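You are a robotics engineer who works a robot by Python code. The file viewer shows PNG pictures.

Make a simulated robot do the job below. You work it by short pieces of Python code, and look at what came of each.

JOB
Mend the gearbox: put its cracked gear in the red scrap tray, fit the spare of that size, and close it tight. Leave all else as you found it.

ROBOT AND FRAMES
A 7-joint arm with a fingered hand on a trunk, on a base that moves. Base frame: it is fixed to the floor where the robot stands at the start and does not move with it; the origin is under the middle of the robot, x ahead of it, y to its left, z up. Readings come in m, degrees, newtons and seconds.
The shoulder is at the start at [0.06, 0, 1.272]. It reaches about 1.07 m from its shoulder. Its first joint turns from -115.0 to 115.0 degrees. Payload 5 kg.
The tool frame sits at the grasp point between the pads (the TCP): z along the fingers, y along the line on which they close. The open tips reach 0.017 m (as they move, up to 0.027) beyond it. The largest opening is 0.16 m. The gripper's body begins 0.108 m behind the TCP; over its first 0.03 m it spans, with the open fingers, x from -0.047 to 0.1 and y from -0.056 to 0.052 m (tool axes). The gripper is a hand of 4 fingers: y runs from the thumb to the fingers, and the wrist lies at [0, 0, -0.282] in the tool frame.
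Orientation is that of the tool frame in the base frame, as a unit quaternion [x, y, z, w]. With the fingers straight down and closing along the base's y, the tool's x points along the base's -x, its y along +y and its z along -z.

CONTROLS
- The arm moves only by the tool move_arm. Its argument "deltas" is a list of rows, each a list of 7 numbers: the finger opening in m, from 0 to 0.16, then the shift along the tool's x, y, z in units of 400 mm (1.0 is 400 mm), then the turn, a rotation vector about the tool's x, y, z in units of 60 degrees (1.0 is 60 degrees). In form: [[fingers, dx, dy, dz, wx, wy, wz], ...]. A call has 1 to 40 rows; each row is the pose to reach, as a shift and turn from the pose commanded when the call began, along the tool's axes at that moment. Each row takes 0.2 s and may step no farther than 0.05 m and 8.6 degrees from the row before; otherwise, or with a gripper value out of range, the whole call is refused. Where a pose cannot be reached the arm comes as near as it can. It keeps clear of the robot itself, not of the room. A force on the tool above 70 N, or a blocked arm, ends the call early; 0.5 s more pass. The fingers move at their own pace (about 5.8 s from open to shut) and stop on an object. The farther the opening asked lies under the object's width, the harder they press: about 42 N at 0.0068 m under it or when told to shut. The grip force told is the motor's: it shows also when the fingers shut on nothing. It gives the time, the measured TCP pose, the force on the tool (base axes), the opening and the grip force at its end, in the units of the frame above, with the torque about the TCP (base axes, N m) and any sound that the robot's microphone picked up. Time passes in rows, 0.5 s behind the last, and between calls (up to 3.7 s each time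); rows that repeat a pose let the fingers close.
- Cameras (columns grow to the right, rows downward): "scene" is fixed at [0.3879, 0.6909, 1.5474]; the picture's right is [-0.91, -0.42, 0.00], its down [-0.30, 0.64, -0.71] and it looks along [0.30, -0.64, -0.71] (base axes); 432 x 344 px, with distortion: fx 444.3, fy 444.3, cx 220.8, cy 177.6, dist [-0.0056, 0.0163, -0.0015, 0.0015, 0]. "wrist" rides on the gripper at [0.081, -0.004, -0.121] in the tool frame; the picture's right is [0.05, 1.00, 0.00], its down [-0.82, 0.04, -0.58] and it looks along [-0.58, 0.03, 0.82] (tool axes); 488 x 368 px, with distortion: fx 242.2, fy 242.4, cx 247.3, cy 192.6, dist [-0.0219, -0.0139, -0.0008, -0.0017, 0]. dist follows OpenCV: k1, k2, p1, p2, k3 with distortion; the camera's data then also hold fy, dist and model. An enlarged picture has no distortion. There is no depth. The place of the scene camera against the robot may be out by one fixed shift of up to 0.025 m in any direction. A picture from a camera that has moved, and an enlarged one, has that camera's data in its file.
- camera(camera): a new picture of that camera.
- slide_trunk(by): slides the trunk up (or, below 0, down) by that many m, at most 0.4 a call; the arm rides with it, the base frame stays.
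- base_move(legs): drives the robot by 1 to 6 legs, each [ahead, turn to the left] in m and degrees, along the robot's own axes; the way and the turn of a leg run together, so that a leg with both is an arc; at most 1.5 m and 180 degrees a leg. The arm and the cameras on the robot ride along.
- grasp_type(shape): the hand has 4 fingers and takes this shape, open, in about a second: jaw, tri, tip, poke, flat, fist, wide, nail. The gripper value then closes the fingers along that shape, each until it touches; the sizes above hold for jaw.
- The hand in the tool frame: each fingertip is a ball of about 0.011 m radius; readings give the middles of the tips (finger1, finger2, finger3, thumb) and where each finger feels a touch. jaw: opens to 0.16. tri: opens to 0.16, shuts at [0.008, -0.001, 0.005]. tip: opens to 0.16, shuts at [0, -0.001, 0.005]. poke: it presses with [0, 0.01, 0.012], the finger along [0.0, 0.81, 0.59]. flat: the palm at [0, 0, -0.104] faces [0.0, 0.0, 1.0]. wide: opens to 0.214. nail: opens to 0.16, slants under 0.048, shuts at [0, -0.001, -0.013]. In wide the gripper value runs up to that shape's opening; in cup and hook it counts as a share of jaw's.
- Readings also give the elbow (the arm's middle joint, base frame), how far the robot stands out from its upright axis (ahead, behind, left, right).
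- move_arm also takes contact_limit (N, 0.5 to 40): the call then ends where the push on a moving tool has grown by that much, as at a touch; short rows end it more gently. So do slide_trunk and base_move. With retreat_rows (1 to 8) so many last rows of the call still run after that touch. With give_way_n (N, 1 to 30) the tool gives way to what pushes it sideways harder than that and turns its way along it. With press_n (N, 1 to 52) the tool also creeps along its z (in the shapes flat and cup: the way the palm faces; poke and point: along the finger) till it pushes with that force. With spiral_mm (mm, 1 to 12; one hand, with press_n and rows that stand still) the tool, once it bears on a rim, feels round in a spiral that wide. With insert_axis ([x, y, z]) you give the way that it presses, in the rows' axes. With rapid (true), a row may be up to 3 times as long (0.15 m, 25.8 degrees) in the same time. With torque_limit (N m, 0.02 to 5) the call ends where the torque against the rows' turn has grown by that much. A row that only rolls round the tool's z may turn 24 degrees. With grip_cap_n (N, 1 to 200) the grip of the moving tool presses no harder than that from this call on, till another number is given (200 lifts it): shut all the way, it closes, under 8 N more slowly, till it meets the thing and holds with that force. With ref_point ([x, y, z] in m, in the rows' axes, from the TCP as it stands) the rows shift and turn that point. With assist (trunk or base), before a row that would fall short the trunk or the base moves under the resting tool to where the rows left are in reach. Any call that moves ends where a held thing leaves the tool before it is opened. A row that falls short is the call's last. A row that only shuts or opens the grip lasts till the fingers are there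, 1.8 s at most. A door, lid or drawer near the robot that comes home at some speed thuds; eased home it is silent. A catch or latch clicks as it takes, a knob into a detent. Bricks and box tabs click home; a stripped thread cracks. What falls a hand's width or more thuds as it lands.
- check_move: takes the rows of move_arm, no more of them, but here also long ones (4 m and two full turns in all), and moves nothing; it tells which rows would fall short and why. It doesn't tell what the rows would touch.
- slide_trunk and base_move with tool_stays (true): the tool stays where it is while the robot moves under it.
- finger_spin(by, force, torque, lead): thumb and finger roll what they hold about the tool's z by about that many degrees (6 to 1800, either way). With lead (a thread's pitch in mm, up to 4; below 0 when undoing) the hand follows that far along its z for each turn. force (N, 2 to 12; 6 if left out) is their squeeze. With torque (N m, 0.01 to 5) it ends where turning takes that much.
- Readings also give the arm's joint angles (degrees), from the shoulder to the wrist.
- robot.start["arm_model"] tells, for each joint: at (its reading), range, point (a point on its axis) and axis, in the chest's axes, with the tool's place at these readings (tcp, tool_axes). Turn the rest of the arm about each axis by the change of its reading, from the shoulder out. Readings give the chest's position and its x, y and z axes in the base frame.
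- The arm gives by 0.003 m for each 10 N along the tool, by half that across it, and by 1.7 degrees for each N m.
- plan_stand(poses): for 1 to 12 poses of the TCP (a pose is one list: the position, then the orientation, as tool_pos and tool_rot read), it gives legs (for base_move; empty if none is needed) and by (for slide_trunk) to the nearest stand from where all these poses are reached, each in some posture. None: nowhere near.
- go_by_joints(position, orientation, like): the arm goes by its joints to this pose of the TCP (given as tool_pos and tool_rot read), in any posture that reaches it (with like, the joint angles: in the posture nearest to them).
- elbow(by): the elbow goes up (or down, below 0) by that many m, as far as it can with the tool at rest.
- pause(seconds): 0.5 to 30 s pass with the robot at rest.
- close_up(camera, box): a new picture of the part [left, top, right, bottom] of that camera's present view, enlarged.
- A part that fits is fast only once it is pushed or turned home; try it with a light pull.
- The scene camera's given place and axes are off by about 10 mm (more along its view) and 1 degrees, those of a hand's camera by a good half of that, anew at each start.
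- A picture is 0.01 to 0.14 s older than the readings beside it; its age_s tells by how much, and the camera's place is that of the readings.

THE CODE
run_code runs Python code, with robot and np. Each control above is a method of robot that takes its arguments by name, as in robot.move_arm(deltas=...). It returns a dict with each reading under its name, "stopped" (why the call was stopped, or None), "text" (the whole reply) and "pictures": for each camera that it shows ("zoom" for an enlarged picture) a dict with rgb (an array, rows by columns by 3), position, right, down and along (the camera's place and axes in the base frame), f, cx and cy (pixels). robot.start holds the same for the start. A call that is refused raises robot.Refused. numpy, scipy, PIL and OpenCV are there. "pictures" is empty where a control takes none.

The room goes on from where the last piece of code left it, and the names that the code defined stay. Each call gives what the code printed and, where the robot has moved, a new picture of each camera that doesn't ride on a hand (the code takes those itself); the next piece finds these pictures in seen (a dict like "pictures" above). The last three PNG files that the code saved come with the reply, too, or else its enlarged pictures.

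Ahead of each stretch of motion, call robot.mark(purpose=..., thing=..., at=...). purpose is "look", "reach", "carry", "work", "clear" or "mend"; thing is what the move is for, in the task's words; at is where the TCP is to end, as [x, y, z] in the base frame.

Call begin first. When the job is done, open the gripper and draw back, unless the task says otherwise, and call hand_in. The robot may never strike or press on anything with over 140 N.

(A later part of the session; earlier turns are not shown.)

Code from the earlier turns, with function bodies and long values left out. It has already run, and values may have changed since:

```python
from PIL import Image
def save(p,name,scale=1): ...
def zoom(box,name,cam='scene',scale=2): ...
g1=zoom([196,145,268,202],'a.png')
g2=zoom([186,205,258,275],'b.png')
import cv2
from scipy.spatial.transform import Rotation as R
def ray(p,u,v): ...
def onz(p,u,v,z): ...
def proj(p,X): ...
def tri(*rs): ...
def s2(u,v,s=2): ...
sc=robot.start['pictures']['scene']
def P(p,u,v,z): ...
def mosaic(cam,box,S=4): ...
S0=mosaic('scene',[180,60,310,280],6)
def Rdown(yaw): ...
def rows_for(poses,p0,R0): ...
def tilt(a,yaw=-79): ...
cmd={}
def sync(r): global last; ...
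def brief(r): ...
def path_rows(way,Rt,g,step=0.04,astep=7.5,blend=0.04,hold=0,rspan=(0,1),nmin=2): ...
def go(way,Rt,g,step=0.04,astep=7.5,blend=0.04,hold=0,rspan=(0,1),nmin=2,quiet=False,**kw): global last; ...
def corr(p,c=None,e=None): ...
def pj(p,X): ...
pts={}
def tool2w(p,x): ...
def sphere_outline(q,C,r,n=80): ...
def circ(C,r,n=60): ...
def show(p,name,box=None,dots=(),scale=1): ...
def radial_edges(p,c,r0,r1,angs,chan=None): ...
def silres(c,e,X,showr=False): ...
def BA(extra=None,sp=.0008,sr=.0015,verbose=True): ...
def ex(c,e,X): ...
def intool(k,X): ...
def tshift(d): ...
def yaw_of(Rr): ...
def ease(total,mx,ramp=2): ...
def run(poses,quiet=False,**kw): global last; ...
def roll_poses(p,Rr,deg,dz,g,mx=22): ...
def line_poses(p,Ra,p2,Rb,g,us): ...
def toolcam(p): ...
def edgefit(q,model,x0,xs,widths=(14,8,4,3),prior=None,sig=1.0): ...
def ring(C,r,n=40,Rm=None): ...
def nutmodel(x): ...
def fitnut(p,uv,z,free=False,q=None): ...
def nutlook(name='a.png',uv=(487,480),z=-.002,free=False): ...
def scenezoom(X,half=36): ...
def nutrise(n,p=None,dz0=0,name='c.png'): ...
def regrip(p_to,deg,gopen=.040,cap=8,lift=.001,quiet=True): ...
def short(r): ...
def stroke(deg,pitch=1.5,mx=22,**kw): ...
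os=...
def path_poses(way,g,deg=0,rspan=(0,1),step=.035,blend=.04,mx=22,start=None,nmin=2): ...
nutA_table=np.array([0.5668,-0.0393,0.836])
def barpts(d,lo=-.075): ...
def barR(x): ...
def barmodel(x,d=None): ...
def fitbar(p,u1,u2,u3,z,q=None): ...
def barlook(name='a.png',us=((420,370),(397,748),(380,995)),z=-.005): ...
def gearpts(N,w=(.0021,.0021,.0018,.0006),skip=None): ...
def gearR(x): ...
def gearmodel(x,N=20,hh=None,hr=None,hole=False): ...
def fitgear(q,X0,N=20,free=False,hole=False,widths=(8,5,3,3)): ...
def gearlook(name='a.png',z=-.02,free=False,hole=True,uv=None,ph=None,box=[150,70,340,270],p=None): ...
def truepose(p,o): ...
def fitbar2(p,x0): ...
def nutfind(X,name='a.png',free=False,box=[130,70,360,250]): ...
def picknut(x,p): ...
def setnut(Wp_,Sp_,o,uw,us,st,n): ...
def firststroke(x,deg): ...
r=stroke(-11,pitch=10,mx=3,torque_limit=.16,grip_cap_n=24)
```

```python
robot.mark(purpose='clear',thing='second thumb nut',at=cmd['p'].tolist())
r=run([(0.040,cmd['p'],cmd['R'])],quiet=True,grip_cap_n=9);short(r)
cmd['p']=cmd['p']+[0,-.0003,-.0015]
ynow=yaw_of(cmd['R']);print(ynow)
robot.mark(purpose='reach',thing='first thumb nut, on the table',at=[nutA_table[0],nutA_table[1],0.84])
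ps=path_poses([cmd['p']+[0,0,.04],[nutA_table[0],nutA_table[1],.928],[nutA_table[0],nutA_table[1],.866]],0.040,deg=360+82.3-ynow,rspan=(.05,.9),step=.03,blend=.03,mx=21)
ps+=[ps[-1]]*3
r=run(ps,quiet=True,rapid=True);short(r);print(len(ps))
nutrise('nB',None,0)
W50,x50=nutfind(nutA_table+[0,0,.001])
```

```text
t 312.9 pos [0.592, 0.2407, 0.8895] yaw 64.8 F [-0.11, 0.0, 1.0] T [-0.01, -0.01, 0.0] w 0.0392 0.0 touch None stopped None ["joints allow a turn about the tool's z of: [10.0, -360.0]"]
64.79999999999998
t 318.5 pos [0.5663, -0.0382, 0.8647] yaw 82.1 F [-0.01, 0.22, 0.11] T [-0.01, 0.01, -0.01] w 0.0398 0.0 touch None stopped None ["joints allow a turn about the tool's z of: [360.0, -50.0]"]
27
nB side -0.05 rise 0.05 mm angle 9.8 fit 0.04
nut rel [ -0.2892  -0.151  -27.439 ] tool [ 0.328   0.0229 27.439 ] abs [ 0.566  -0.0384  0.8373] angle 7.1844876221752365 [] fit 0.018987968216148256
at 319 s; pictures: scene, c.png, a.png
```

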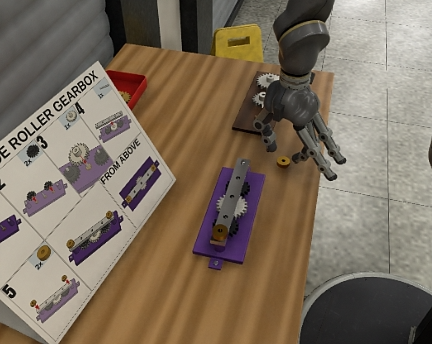

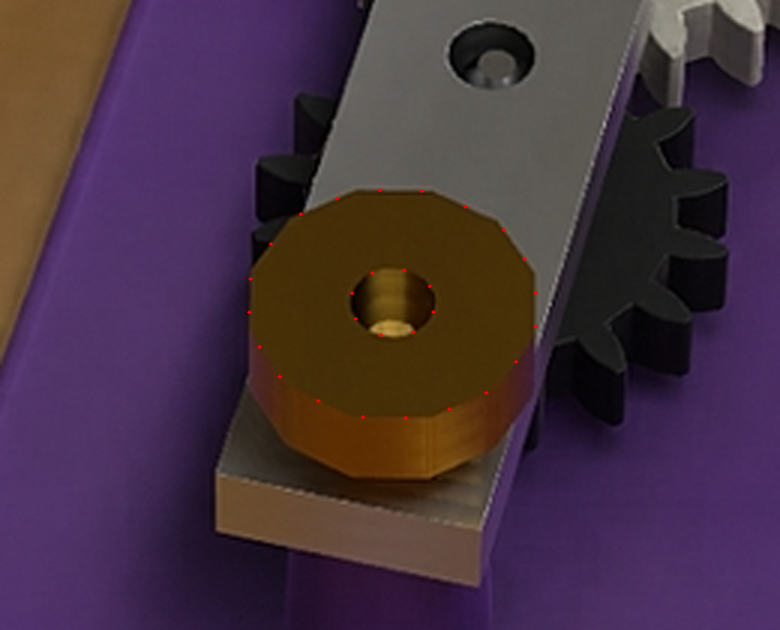

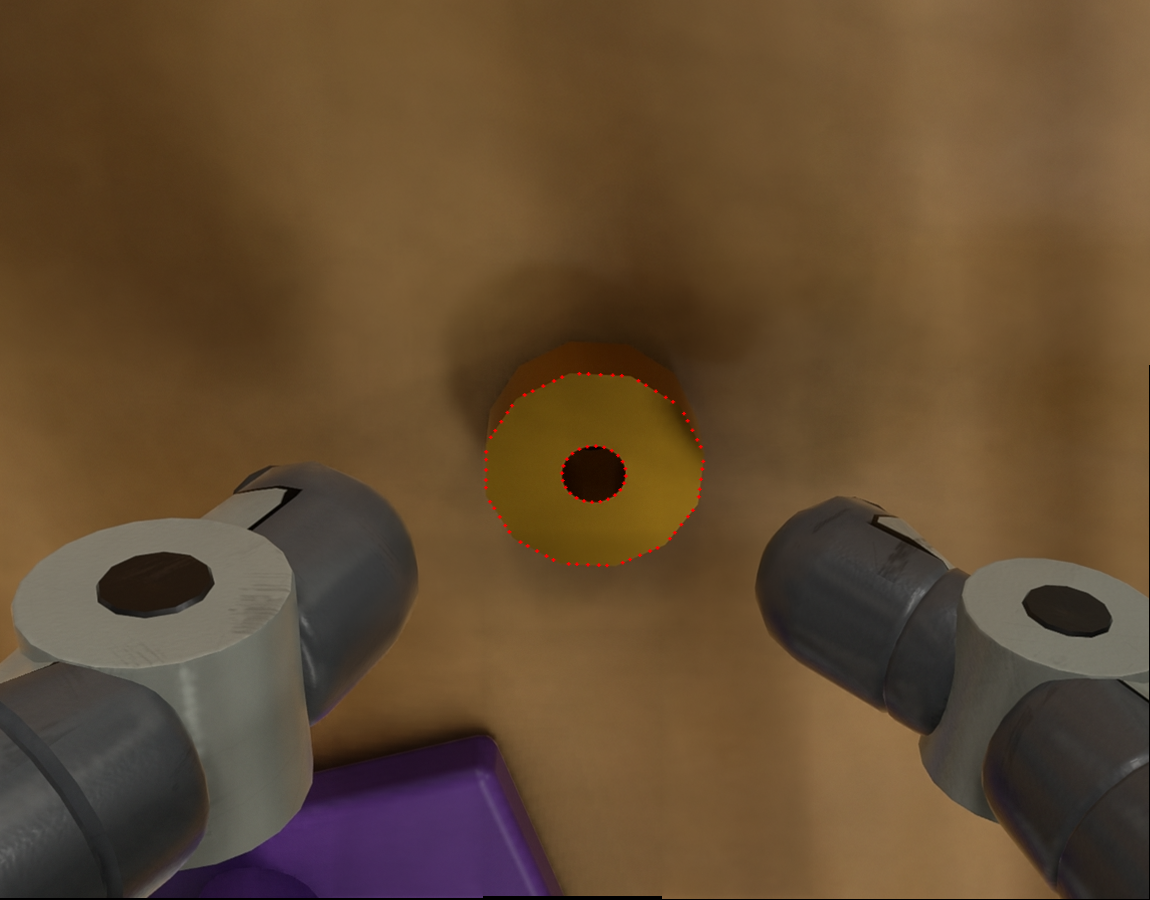

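```python
g1['cam']='scene';g2['cam']='scene'
z=robot.close_up(camera='scene',box=[186,205,258,275])['pictures']['zoom'];z['cam']='scene'
print('as found / now');nutrise('nB',g2,0);nutrise('nB',z,0);nutrise('nB',S0,0);nutrise('nB',mosaic('scene',[180,60,310,280],6),0)
got=picknut(x50,W50)
if got:
    Rn=Rdown(104)
    off=(Rn*cmd['R'].inv()).apply(got[1][:3])-Rn.apply([.0005,0,0])
    pH=np.array([pts['nA'][0]-off[0],pts['nA'][1]+.0003-off[1],.902])
    robot.mark(purpose='carry',thing='first thumb nut, onto its stud',at=[pH[0],pH[1],0.894])
    r=go([cmd['p']+[0,0,.075],pH+[0,0,.013],pH],Rn,0.0,step=.022,blend=.025,rspan=(.2,.9),hold=3,quiet=True);short(r)
    W51,x51=nutfind(np.array(r['tool_pos'])+got[1][:3],'b.png',free=True,box=[130,60,360,260])
    S51=scenezoom(pts['nA'],36);save(S51,'c.png',2)
    os.remove('a.png')
```

```text
as found / now
nB side -0.09 rise 0.10 mm angle 11.0 fit 0.01
nB side -0.08 rise 0.02 mm angle 9.9 fit 0.02
nB side -0.09 rise 0.01 mm angle 10.8 fit 0.05
nB side -0.08 rise -0.05 mm angle 9.6 fit 0.01
t 321.2 pos [0.5653, -0.04, 0.8388] yaw 82.1 F [-0.7, 0.1, 1.0] T [0.01, -0.03, 0.01] w 0.0396 0.0 touch [None, None, None, [0.0059, -0.0358, 0.0183]] stopped stopped in row 11: the force on the tool changed by as much as was asked; the commanded pose now lies on the row's line, as far along as the tool got ["joints allow a turn about the tool's z of: [360.0, -60.0]"]
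nut rel [ 0.936  -1.0673 -2.7292] tool [ 0.943  -1.0974  2.7148] abs [ 0.5662 -0.0411  0.8361] angle 7.218530209145076 [] fit 0.025498645718097866
t 323.2 pos [0.5663, -0.0391, 0.8398] yaw 82.1 F [0.5, 0.01, 0.17] T [-0.01, -0.01, -0.02] w 0.025 9.2 touch [None, [-0.0016, 0.0148, 0.0064], None, [0.0023, -0.0172, 0.0063]] stopped None ["joints allow a turn about the tool's z of: [360.0, -60.0]"]
nut rel [ 1.4093 -0.5286 -2.6931] tool [ 0.3408 -1.4881  2.681 ] abs [ 0.5677 -0.0396  0.8371] angle 4.046714303075281 [-0.1288 -0.5563] fit 0.04869294192412049
t 326.1 pos [0.6302, 0.0445, 0.9023] yaw 104.1 F [0.05, 0.06, -0.83] T [-0.01, 0.0, 0.0] w 0.025 8.4 touch [None, [-0.0012, 0.0133, 0.006], None, [0.0018, -0.0163, 0.0046]] stopped None ["joints allow a turn about the tool's z of: [360.0, -30.0]"]
nut rel [ 2.5189 -0.1374 -3.0758] tool [ 0.7589 -2.4253  3.0605] abs [0.6327 0.0444 0.8992] angle 25.835474722600573 [-0.1062 -0.7324] fit 0.16971728981462872
at 326 s; pictures: scene, b.png, c.png
```

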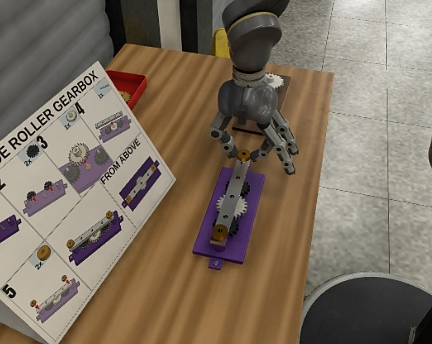

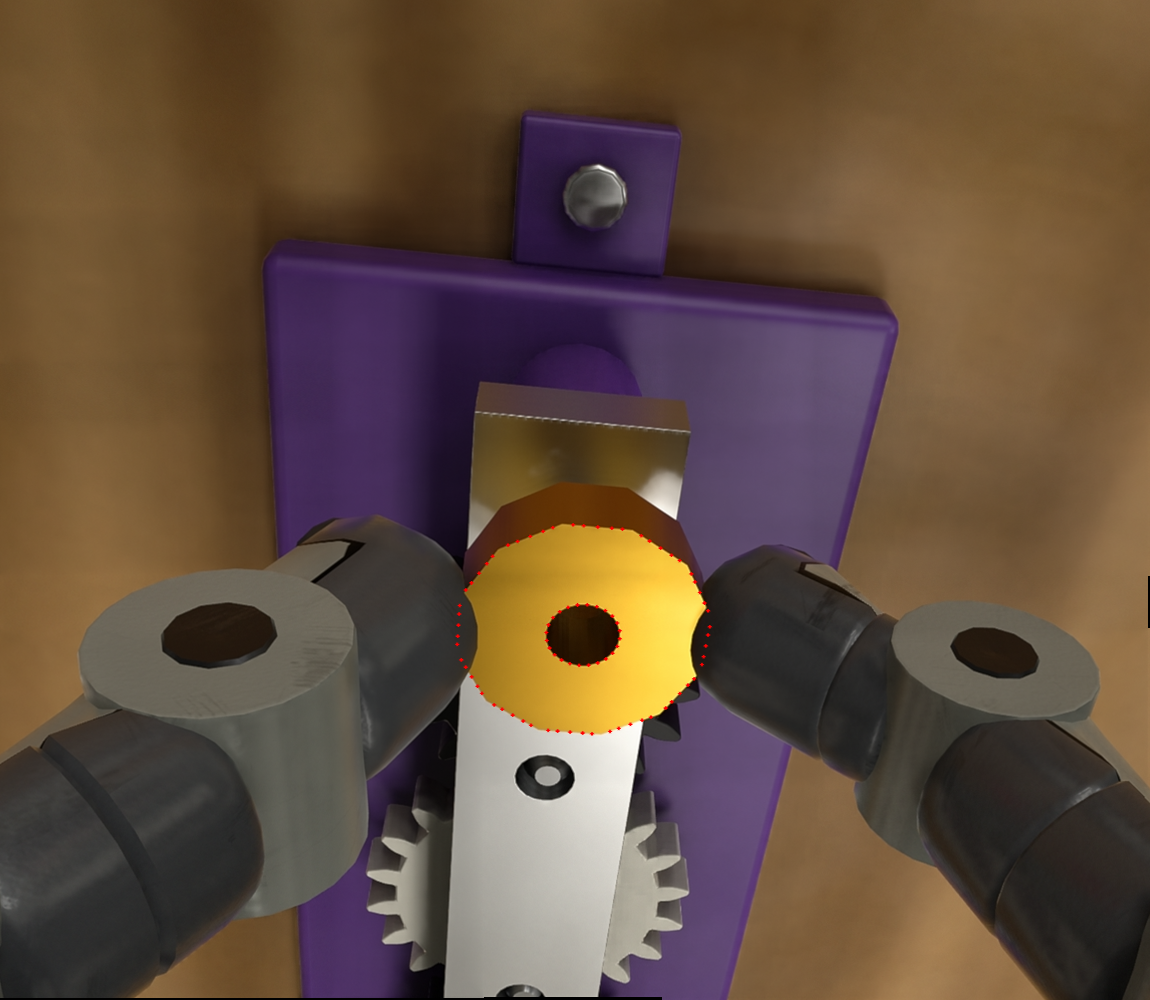

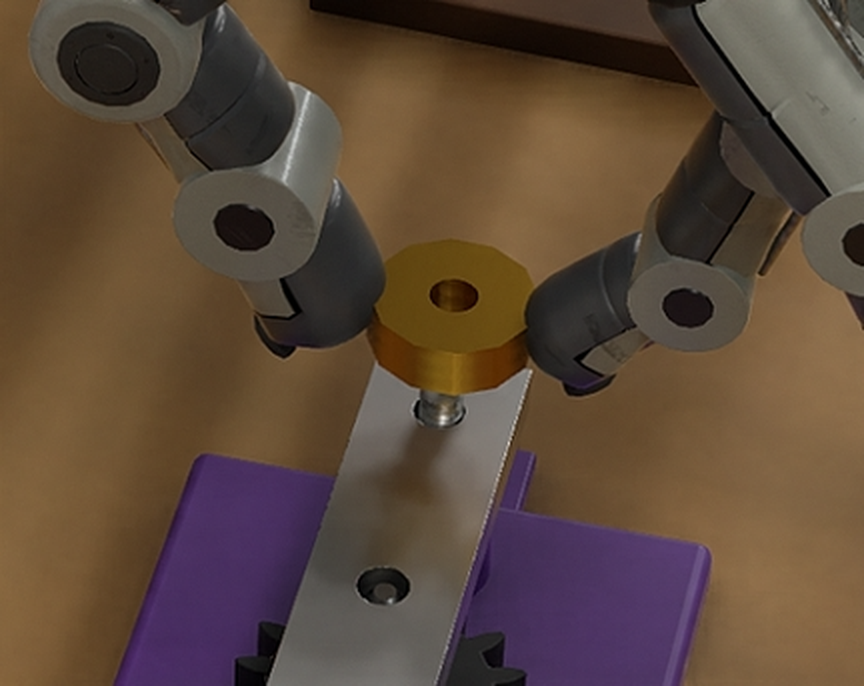

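```python
r=setnut(W51,S51,{'sA':(595.5,196),'p1':(548,775.5)},(583,634.5),(454,295),'stA','nA')
xr=nutrise('nA',None,.005)
W52,x52=nutlook('b.png',uv=(483,485),z=-.003,free=True)
if abs(xr[0])<.0005 and xr[1]<.0056 and np.abs(np.degrees(x52[4:])).max()<2:
    robot.mark(purpose='work',thing='first thumb nut: screw on',at=[cmd['p'][0],cmd['p'][1],0.891])
    r=firststroke(x52,-410)
    nutrise('nA',None,.0036);print(cmd['p'])
    W53,x53=nutlook('b.png',uv=(490,488),z=-.002,free=True)
```

```text
pose error [-1.0718  1.1209 -0.9733 -0.2426  1.838  -3.1827] res 0.7497306411777345
[0.6318 0.0446 0.8993] [9.274242848503264e-05, 9.274242848510443e-05] off [-0.8323 -0.7268 13.1416] true tcp [0.6291 0.0456 0.9013] cmd [0.6312 0.0452 0.902 ]
t 328.4 pos [0.6321, 0.0453, 0.8946] yaw 104.1 F [0.8, 0.1, 1.3] T [0.01, 0.01, 0.04] w 0.0254 8.7 touch [None, [-0.0015, 0.0141, 0.0058], None, [0.0014, -0.0158, 0.0045]] stopped stopped in row 9: the force on the tool changed by as much as was asked; the commanded pose now lies on the row's line, as far along as the tool got ["joints allow a turn about the tool's z of: [360.0, -30.0]"]
nA side 0.02 rise 4.84 mm angle 24.9 fit 0.12
nut rel [ 0.77   -0.2233 -0.3844] tool [ 0.4045 -0.6954  0.3788] abs [0.6329 0.0451 0.8942] angle 25.54951159241015 [-0.3756  0.0036] fit 0.18731535178152406
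t 333.5 pos [0.6321, 0.0462, 0.892] yaw 54.0 F [-0.71, -0.84, 3.17] T [-0.01, 0.05, 0.01] w 0.0256 8.8 touch [None, [-0.0014, 0.0132, 0.0056], None, [0.0017, -0.0151, 0.0039]] stopped None ["joints allow a turn about the tool's z of: [30.0, -360.0]"]
nA side 0.15 rise 3.31 mm angle 5.0 fit 0.22
[0.6323 0.0461 0.8927]
nut rel [ 0.4706 -1.0183 -0.9433] tool [ 0.5481 -0.9851  0.9366] abs [0.6326 0.0452 0.8911] angle 5.505654168661356 [-0.174   0.2433] fit 0.2033751922422716
at 334 s; pictures: scene, c.png, b.png
```

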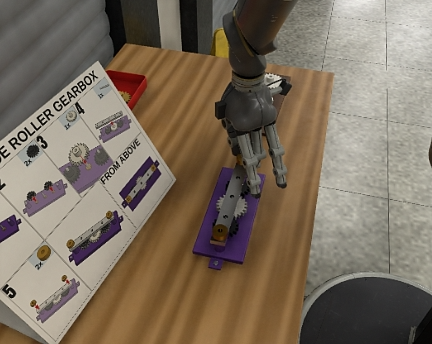

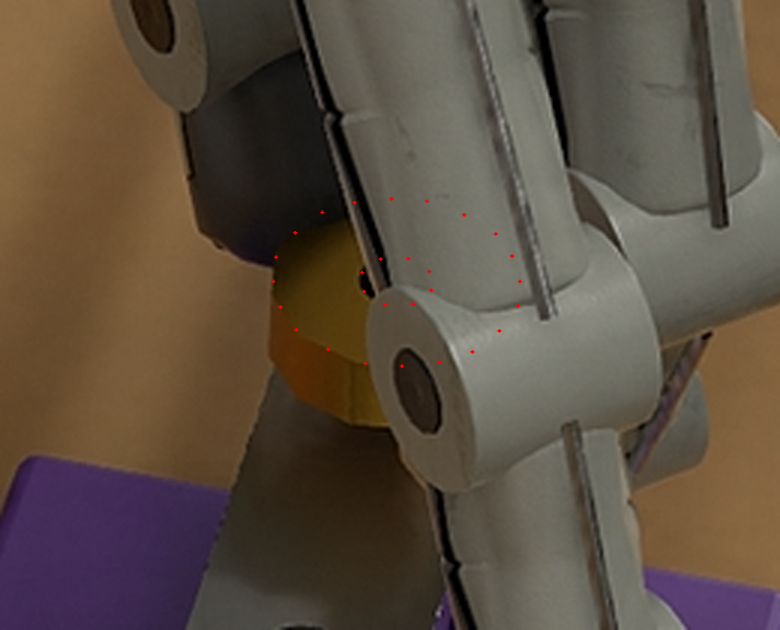

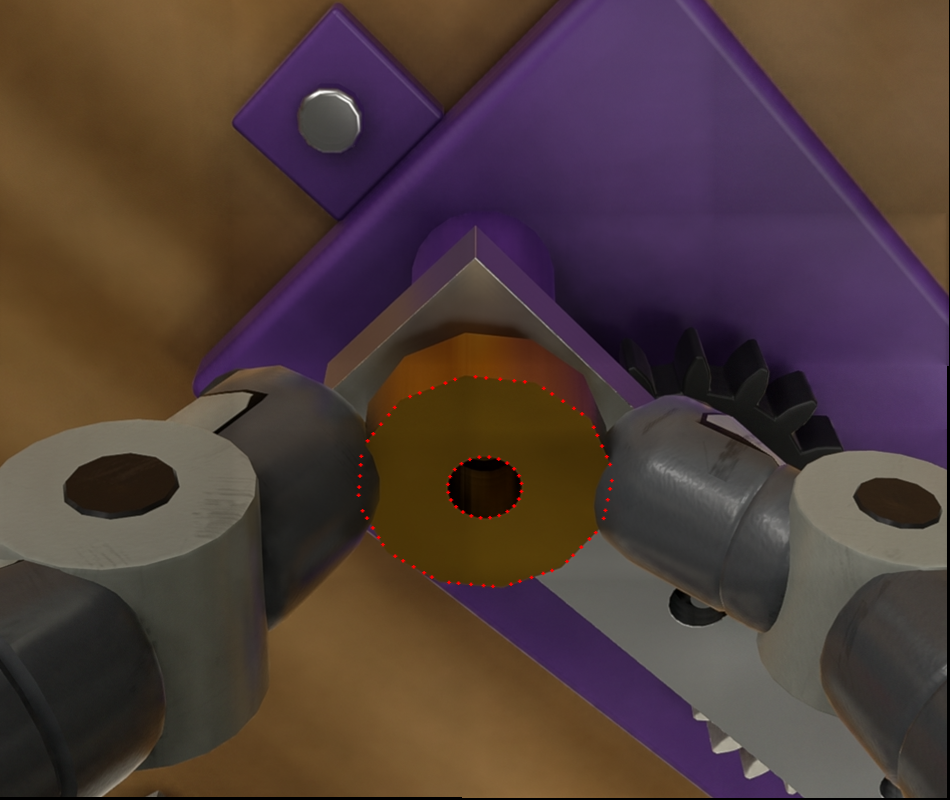

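```python
pA=cmd['p']+[0,-.0003,0];rise=3.42
for z,pitch in ((0.8946,1.25),(0.8944,1.1)):
    r=regrip([pA[0],pA[1],z],410)
    if r['stopped']: break
    print('expected',rise);xr=nutrise('nA',None,rise/1000)
    r=stroke(-410,pitch=pitch,torque_limit=.2)
    rise-=410/360*1.25
    if r['stopped']: break
W54,x54=nutlook('b.png',uv=(488,486),z=-.003)
print('as found');nutrise('nA',g1,0);os.remove('c.png')
```

```text
t 341.2 pos [0.6316, 0.0454, 0.8938] yaw 103.9 F [-0.04, -0.27, -0.09] T [-0.02, 0.02, -0.02] w 0.0248 8.0 touch [None, [0.0001, 0.0138, 0.0061], None, [0.0, -0.0144, 0.004]] stopped None ["joints allow a turn about the tool's z of: [360.0, -30.0]"]
expected 3.42
nA side 0.03 rise 3.43 mm angle 5.6 fit 0.01
t 346.1 pos [0.6331, 0.0462, 0.8931] yaw 54.1 F [0.89, -0.47, -0.11] T [0.03, -0.04, 0.04] w 0.0248 8.2 touch [None, [0.0, 0.0139, 0.0058], None, [0.0005, -0.0143, 0.0039]] stopped None ["joints allow a turn about the tool's z of: [30.0, -360.0]"]
t 353.0 pos [0.6318, 0.0453, 0.895] yaw 103.9 F [0.09, 0.01, -0.19] T [-0.01, -0.04, -0.01] w 0.0265 8.2 touch [None, [0.0007, 0.0137, 0.0059], None, [-0.0012, -0.0158, 0.0063]] stopped None ["joints allow a turn about the tool's z of: [360.0, -30.0]"]
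expected 1.9963888888888888
nA side 0.01 rise 2.02 mm angle 17.2 fit 0.09
t 357.8 pos [0.6321, 0.0456, 0.8951] yaw 54.0 F [-0.23, 1.27, 2.24] T [-0.02, -0.01, 0.0] w 0.0254 7.5 touch [None, [-0.0002, 0.0143, 0.0079], None, [0.0001, -0.0143, 0.0071]] stopped None ["joints allow a turn about the tool's z of: [30.0, -360.0]"]
nut rel [ 0.3423  0.4525 -6.8523] tool [-0.5668 -0.0723  6.852 ] abs [0.6324 0.0461 0.8882] angle 10.785917370882293 [] fit 0.15161759001782965
as found
nA side -0.02 rise -0.15 mm angle 11.2 fit 0.01
at 358 s; pictures: scene, b.png
```

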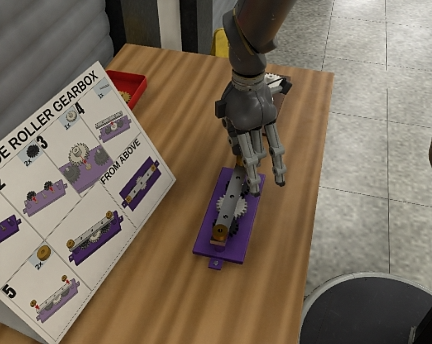

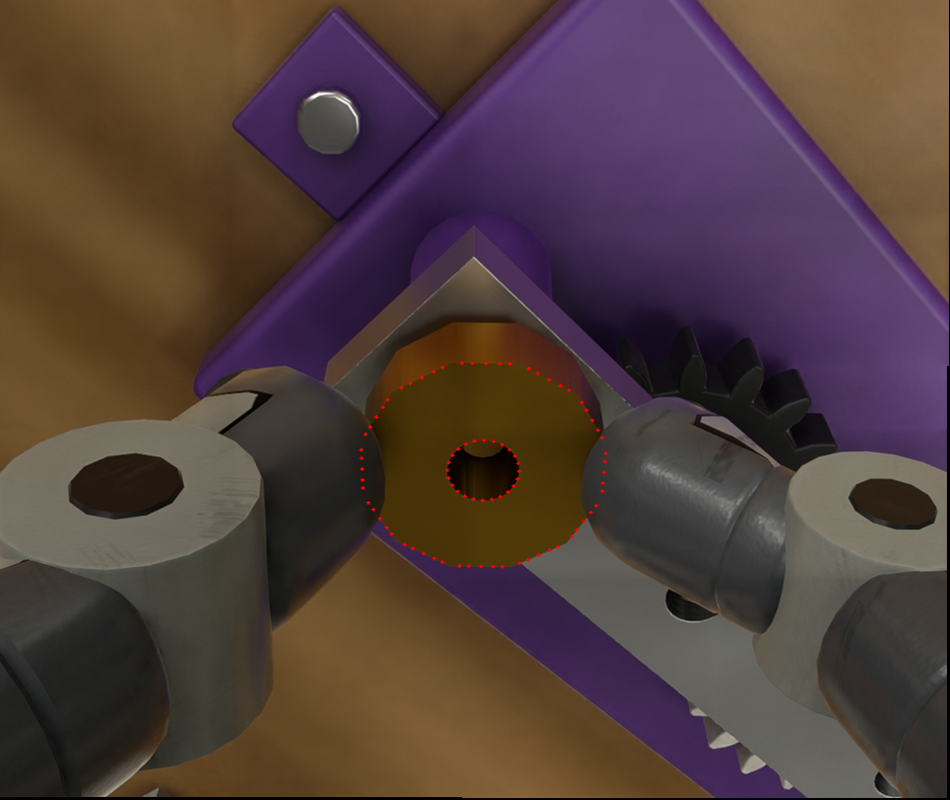

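```python
r=regrip([cmd['p'][0]+.0002,cmd['p'][1],cmd['p'][2]-.0019],302,cap=22)
W55,x55=nutlook('b.png',uv=(488,482),z=-.004)
if not r['stopped'] and -.006<x55[2]<-.0022:
    p=cmd['p'];Rr=cmd['R']
    angs=list(np.cumsum([10,20]+[22]*7+[14,9,6]+[4]*10))
    ps=[(0.0,p-[0,0,a/360*.0009],R.from_euler('z',-a,degrees=True)*Rr) for a in angs]
    r=run(ps,torque_limit=.33)
    nutrise('nA',None,0);W56,x56=nutlook('b.png',uv=(488,482),z=-.004)
```

```text
t 363.7 pos [0.6336, 0.0451, 0.8909] yaw -3.9 F [0.52, -1.28, -0.01] T [0.0, 0.0, -0.01] w 0.0265 22.0 touch [None, [0.0023, 0.0147, 0.005], None, [-0.0014, -0.0154, 0.0044]] stopped None ["joints allow a turn about the tool's z of: [330.0, -130.0]"]
nut rel [-2.1149  0.5697 -3.2023] tool [2.1293 0.4188 3.2161] abs [0.6315 0.0457 0.8877] angle 12.429557521434141 [] fit 0.13672552558652795
22 rows; aim [0.6325 0.0458 0.8906]
time_s: 369.0
tool_pos: [0.6334, 0.0452, 0.8907]
tool_rot: [0.784, -0.621, -0.003, -0.001]
force: [-1.0, -0.2, 2.9]
ft_torque: [0.01, -0.03, -0.01]
grip_width: 0.0255
finger_force: 21.5
shape: tip
fingertips: [[0.0308, 0.0942, 0.0042], [-0.0004, 0.0222, 0.0049], [-0.0299, 0.0963, 0.0033], [-0.0004, -0.0228, 0.004]]
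touch: [-, [0.0014, 0.0152, 0.006], -, [-0.0009, -0.0141, 0.0054]]
joint angles: [-43.3, 51.3, -42.0, 123.3, 58.1, 40.0, 105.9]
joints allow a turn about the tool's z of: [80.0, -360.0]
yaw,tilts [103.2346   0.1983   0.3032] stopped: None
--
nA side 0.02 rise -0.18 mm angle 7.3 fit 0.03
nut rel [ 0.0938  0.4202 -3.2733] tool [-0.3681 -0.1946  3.2751] abs [0.6335 0.0456 0.8874] angle 8.10055663725314 [] fit 0.04553278413218968
at 369 s; pictures: scene, c.png, b.png
```

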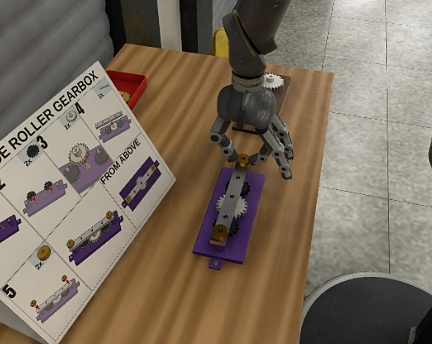

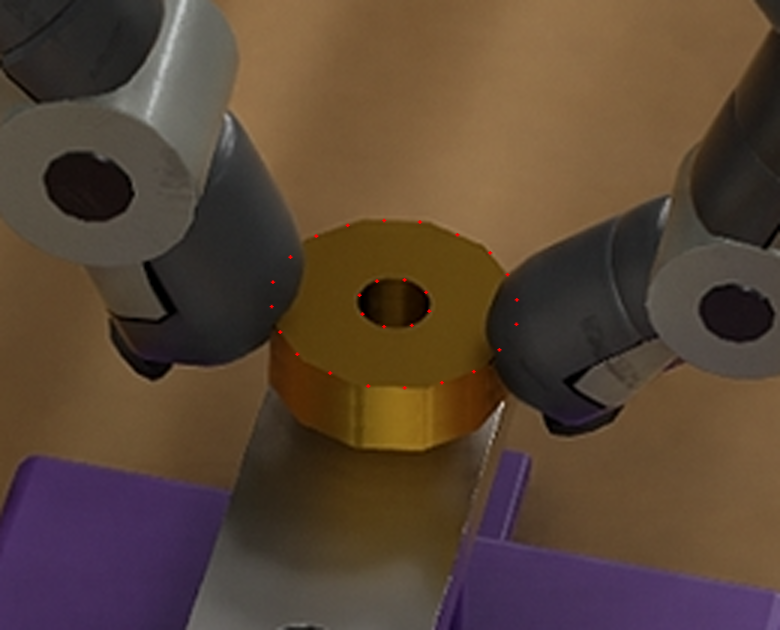

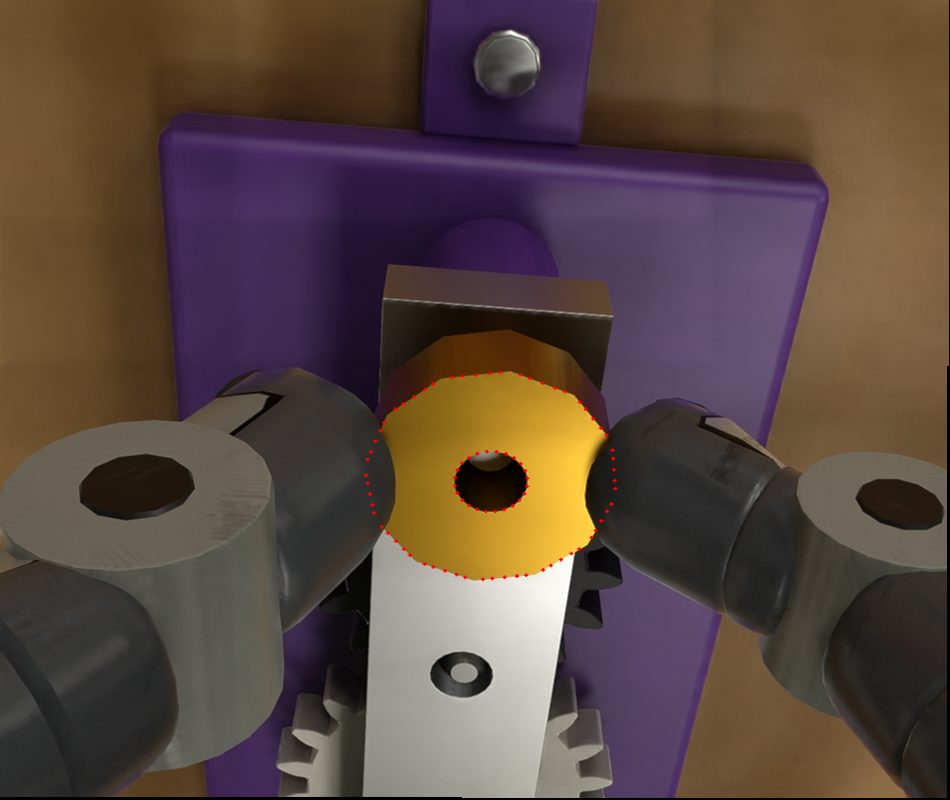

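```python
r=stroke(-42,pitch=1.25,mx=3,torque_limit=.38,grip_cap_n=24)
print([l for l in r['text'].split('\n') if l.split(':')[0] not in ('time_s','tool_pos','tool_rot','force','fingertips','touch','elbow','stands out','chest position','chest axes')])
W57,x57=nutlook('b.png',uv=(490,482),z=-.003)
```

```text
t 372.6 pos [0.6327, 0.0465, 0.892] yaw 61.3 F [-0.58, 0.17, 2.24] T [-0.04, -0.01, 0.18] w 0.0252 24.1 touch [None, [0.0002, 0.0138, 0.0063], None, [-0.0011, -0.0141, 0.0059]] stopped None ["joints allow a turn about the tool's z of: [40.0, -360.0]"]
['mean force: [-0.58, 0.17, 2.24]', 'ft_torque: [-0.04, -0.01, 0.18]', 'grip_width: 0.0252', 'finger_force: 24.1', 'shape: tip', 'joint angles: [-49.9, 56.4, -49.7, 123.4, 62.8, 47.8, 142.1]', "joints allow a turn about the tool's z of: [40.0, -360.0]", 'trunk travel left (down, up): [-0.88, 0.11]', 'robot x, y, heading: [0.1459, 0.0003, 0.1]']
nut rel [ 0.3573 -1.3193 -4.8498] tool [ 0.9862 -0.9463  4.8498] abs [0.6331 0.0452 0.8872] angle 3.561251355073671 [] fit 0.2057020574413506
at 373 s; pictures: scene, b.png
```

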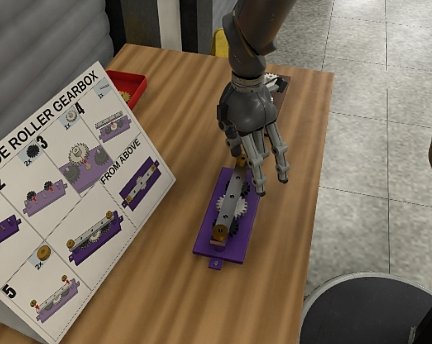

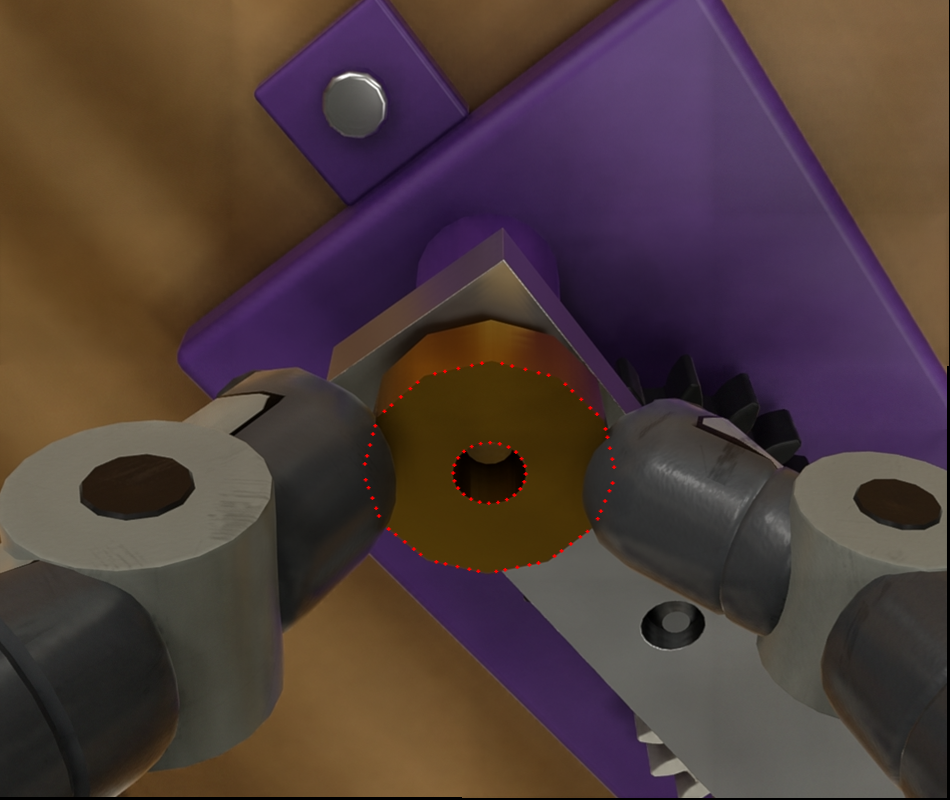

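```python
p=cmd['p'];Rr=cmd['R'];p2=p+[.0002,-.0003,-.003]
ps=[(0.038,p,Rr)]+roll_poses(p+[0,0,.0005],Rr,55,0,.038);Re=ps[-1][2]
ps+=[(0.038,p2,Re),(0.034,p2,Re),(0.0,p2,Re),(0.0,p2,Re)]
r=run(ps,quiet=True,grip_cap_n=24);short(r)
if not r['stopped']:
    r=stroke(-30,pitch=1.25,mx=3,torque_limit=.37)
    print([l for l in r['text'].split('\n') if l.split(':')[0] not in ('time_s','tool_pos','tool_rot','force','fingertips','touch','elbow','stands out','chest position','chest axes')])
nutrise('nA',None,0);W58,x58=nutlook('b.png',uv=(490,495),z=-.001)
```

```text
t 376.7 pos [0.6322, 0.0443, 0.8856] yaw 115.8 F [-0.1, 0.1, 0.17] T [0.0, 0.06, -0.04] w 0.0284 23.8 touch [None, [0.0015, 0.0155, 0.0052], None, [-0.0001, -0.0146, 0.0028]] stopped None ["joints allow a turn about the tool's z of: [90.0, -360.0]"]
t 381.3 pos [0.6325, 0.0445, 0.8858] yaw 86.6 F [-1.74, 1.48, 0.3] T [-0.01, 0.01, 0.25] w 0.0277 24.2 touch [None, [-0.0005, 0.0143, 0.0045], None, [0.0008, -0.0138, 0.0033]] stopped None ["joints allow a turn about the tool's z of: [60.0, -360.0]"]
['mean force: [-1.74, 1.48, 0.3]', 'ft_torque: [-0.01, 0.01, 0.25]', 'grip_width: 0.0277', 'finger_force: 24.2', 'shape: tip', 'joint angles: [-45.5, 53.7, -44.6, 123.0, 60.5, 42.9, 119.9]', "joints allow a turn about the tool's z of: [60.0, -360.0]", 'trunk travel left (down, up): [-0.88, 0.11]', 'robot x, y, heading: [0.1459, 0.0003, 0.1]']
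nA side 0.01 rise -0.30 mm angle 26.8 fit 0.02
nut rel [-0.6166  1.2249  1.2567] tool [-1.1912  0.6973 -1.2469] abs [0.6319 0.0457 0.8871] angle 26.656079277385505 [] fit 0.16322230711925456
at 381 s; pictures: scene, c.png, b.png
```

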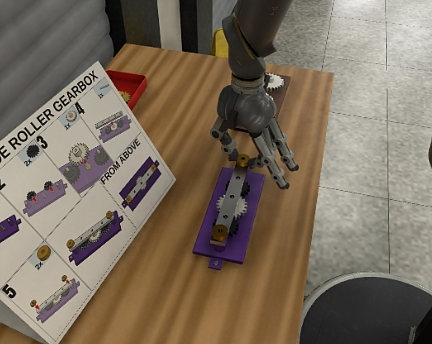

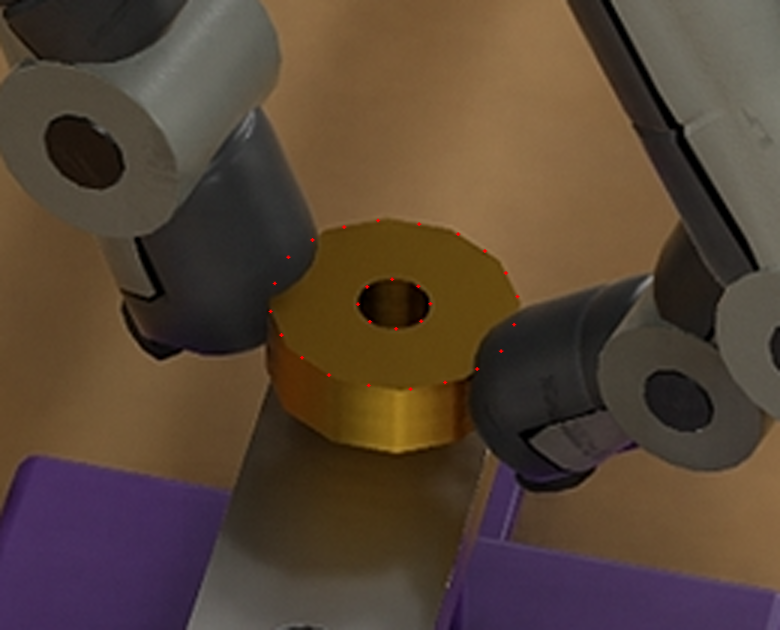

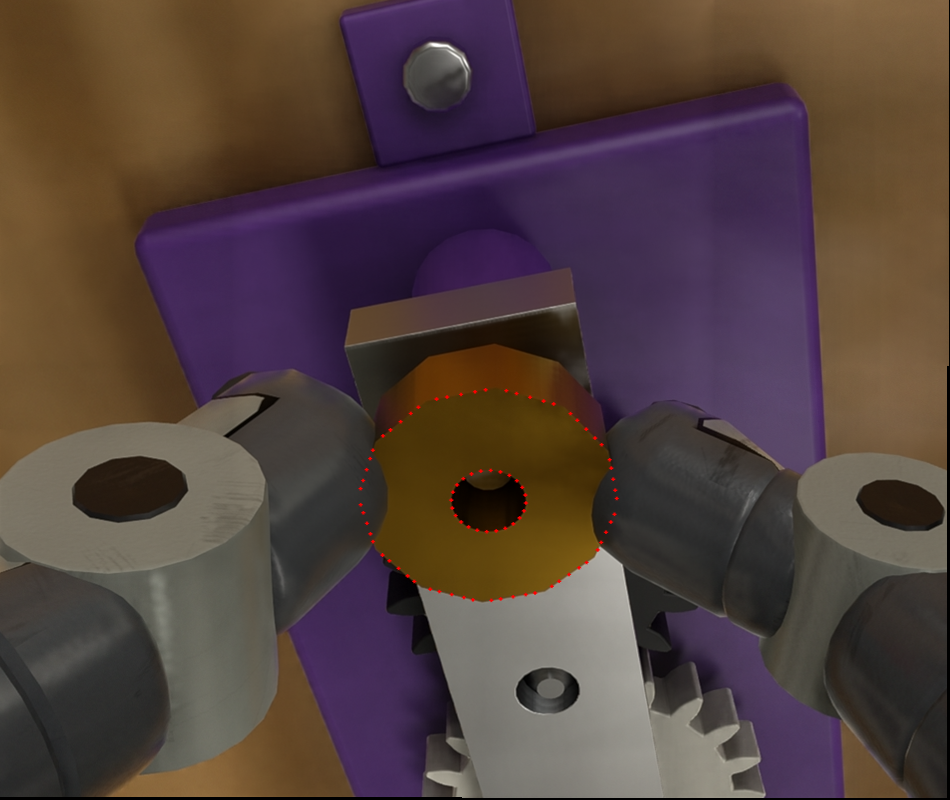

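```python
p=cmd['p'];Rr=cmd['R']
ps=[(0.0,p,Rr)]+roll_poses(p,Rr,-13,0.0003,0.0,3.5);ps+=[ps[-1]]
r=run(ps,quiet=True,torque_limit=.2,grip_cap_n=36);short(r)
print([l for l in r['text'].split('\n') if l.split(':')[0] not in ('time_s','tool_pos','tool_rot','force','fingertips','touch','elbow','stands out','chest position','chest axes')])
W59,x59=nutlook('b.png',uv=(489,500),z=.001)
```

```text
t 383.3 pos [0.6319, 0.0455, 0.8866] yaw 74.9 F [-0.1, -0.4, 0.0] T [0.0, 0.03, 0.36] w 0.0273 36.0 touch [None, [-0.0008, 0.0145, 0.005], None, [0.0008, -0.0142, 0.0034]] stopped stopped in row 7: the torque grew by the amount asked; the commanded pose is now the measured one ["joints allow a turn about the tool's z of: [50.0, -360.0]"]
['ft_torque: [0.0, 0.03, 0.36]', 'grip_width: 0.0273', 'finger_force: 36.0', 'shape: tip', 'joint angles: [-47.2, 55.4, -46.8, 122.6, 61.0, 45.7, 130.6]', "joints allow a turn about the tool's z of: [50.0, -360.0]", 'trunk travel left (down, up): [-0.88, 0.11]', 'robot x, y, heading: [0.1459, 0.0003, 0.1]', 'stopped in row 7: the torque grew by the amount asked; the commanded pose is now the measured one']
nut rel [ 0.5373 -1.0412  0.5285] tool [ 0.8647 -0.781  -0.5425] abs [0.6324 0.0445 0.8871] angle 16.48384548516416 [] fit 0.14819578007252726
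at 383 s; pictures: scene, b.png
```

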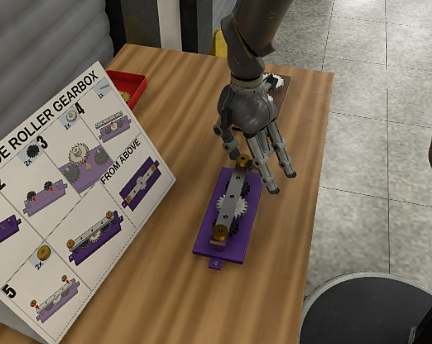

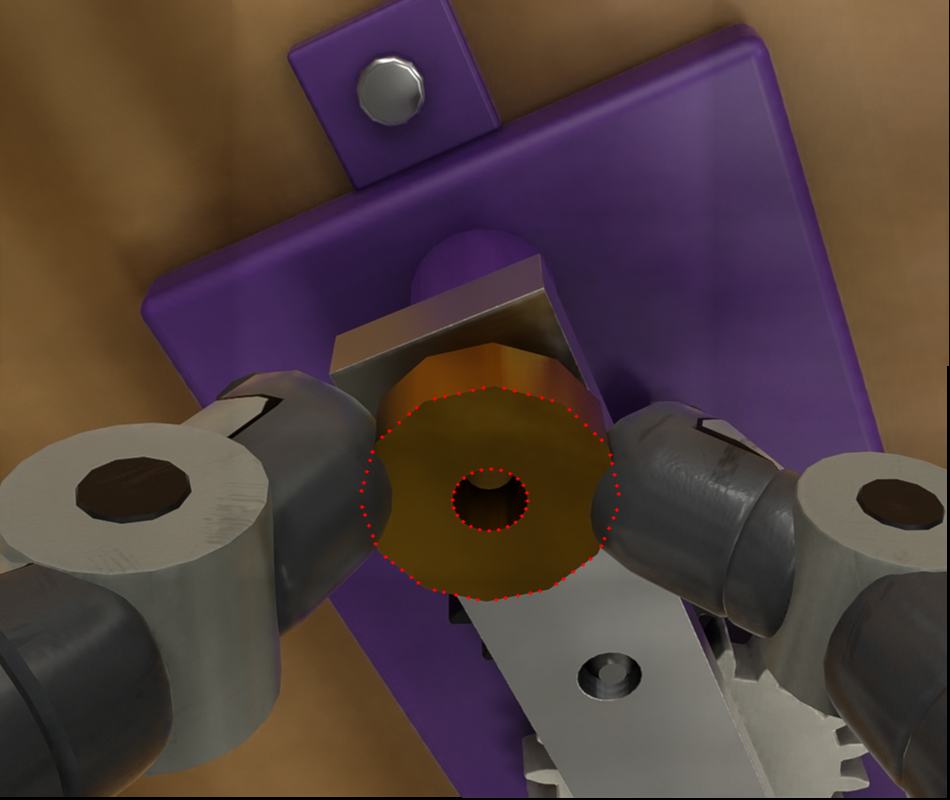

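```python
pe_=np.array([0.58,-0.10,1.09])
robot.mark(purpose='clear',thing='closed gearbox',at=pe_.tolist())
rows,pe,Re=path_rows([cmd['p']+[0,0,.08],pe_],None,0.10,step=.035,blend=.04,hold=1)
r=robot.move_arm(deltas=[[0.042,0,0,0,0,0,0]]+rows,grip_cap_n=200);last=r;short(r);cmd['p']=pe
z1_=robot.close_up(camera='scene',box=[196,145,268,202])['pictures']['zoom'];z1_['cam']='scene'
z2_=robot.close_up(camera='scene',box=[186,205,258,275])['pictures']['zoom'];z2_['cam']='scene'
print('as found / now');nutrise('nA',g1,0);nutrise('nA',z1_,0);nutrise('nB',g2,0);nutrise('nB',z2_,0)
SE=mosaic('scene',[180,60,310,280],6)
Image.fromarray(np.hstack([S0['rgb'],SE['rgb']])).save('a.png')
now=robot.camera(camera='scene')['pictures']['scene']
Image.fromarray(cv2.resize(np.hstack([sc['rgb'],now['rgb']]),None,fx=2,fy=2,interpolation=cv2.INTER_CUBIC)).save('b.png')
save(robot.close_up(camera='scene',box=[90,60,162,117])['pictures']['zoom'],'c.png',1.5)
```

```text
t 386.8 pos [0.5773, -0.0992, 1.0912] yaw 74.2 F [-0.9, 0.6, -0.2] T [-0.03, 0.01, -0.01] w 0.0997 0.1 touch None stopped None ["joints allow a turn about the tool's z of: [130.0, -340.0]"]
as found / now
nA side -0.02 rise -0.15 mm angle 11.2 fit 0.01
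nA side -0.01 rise -0.21 mm angle 15.7 fit 0.01
nB side -0.09 rise 0.10 mm angle 11.0 fit 0.01
nB side -0.08 rise 0.02 mm angle 10.1 fit 0.01
at 387 s; pictures: scene, a.png, b.png, c.png
```

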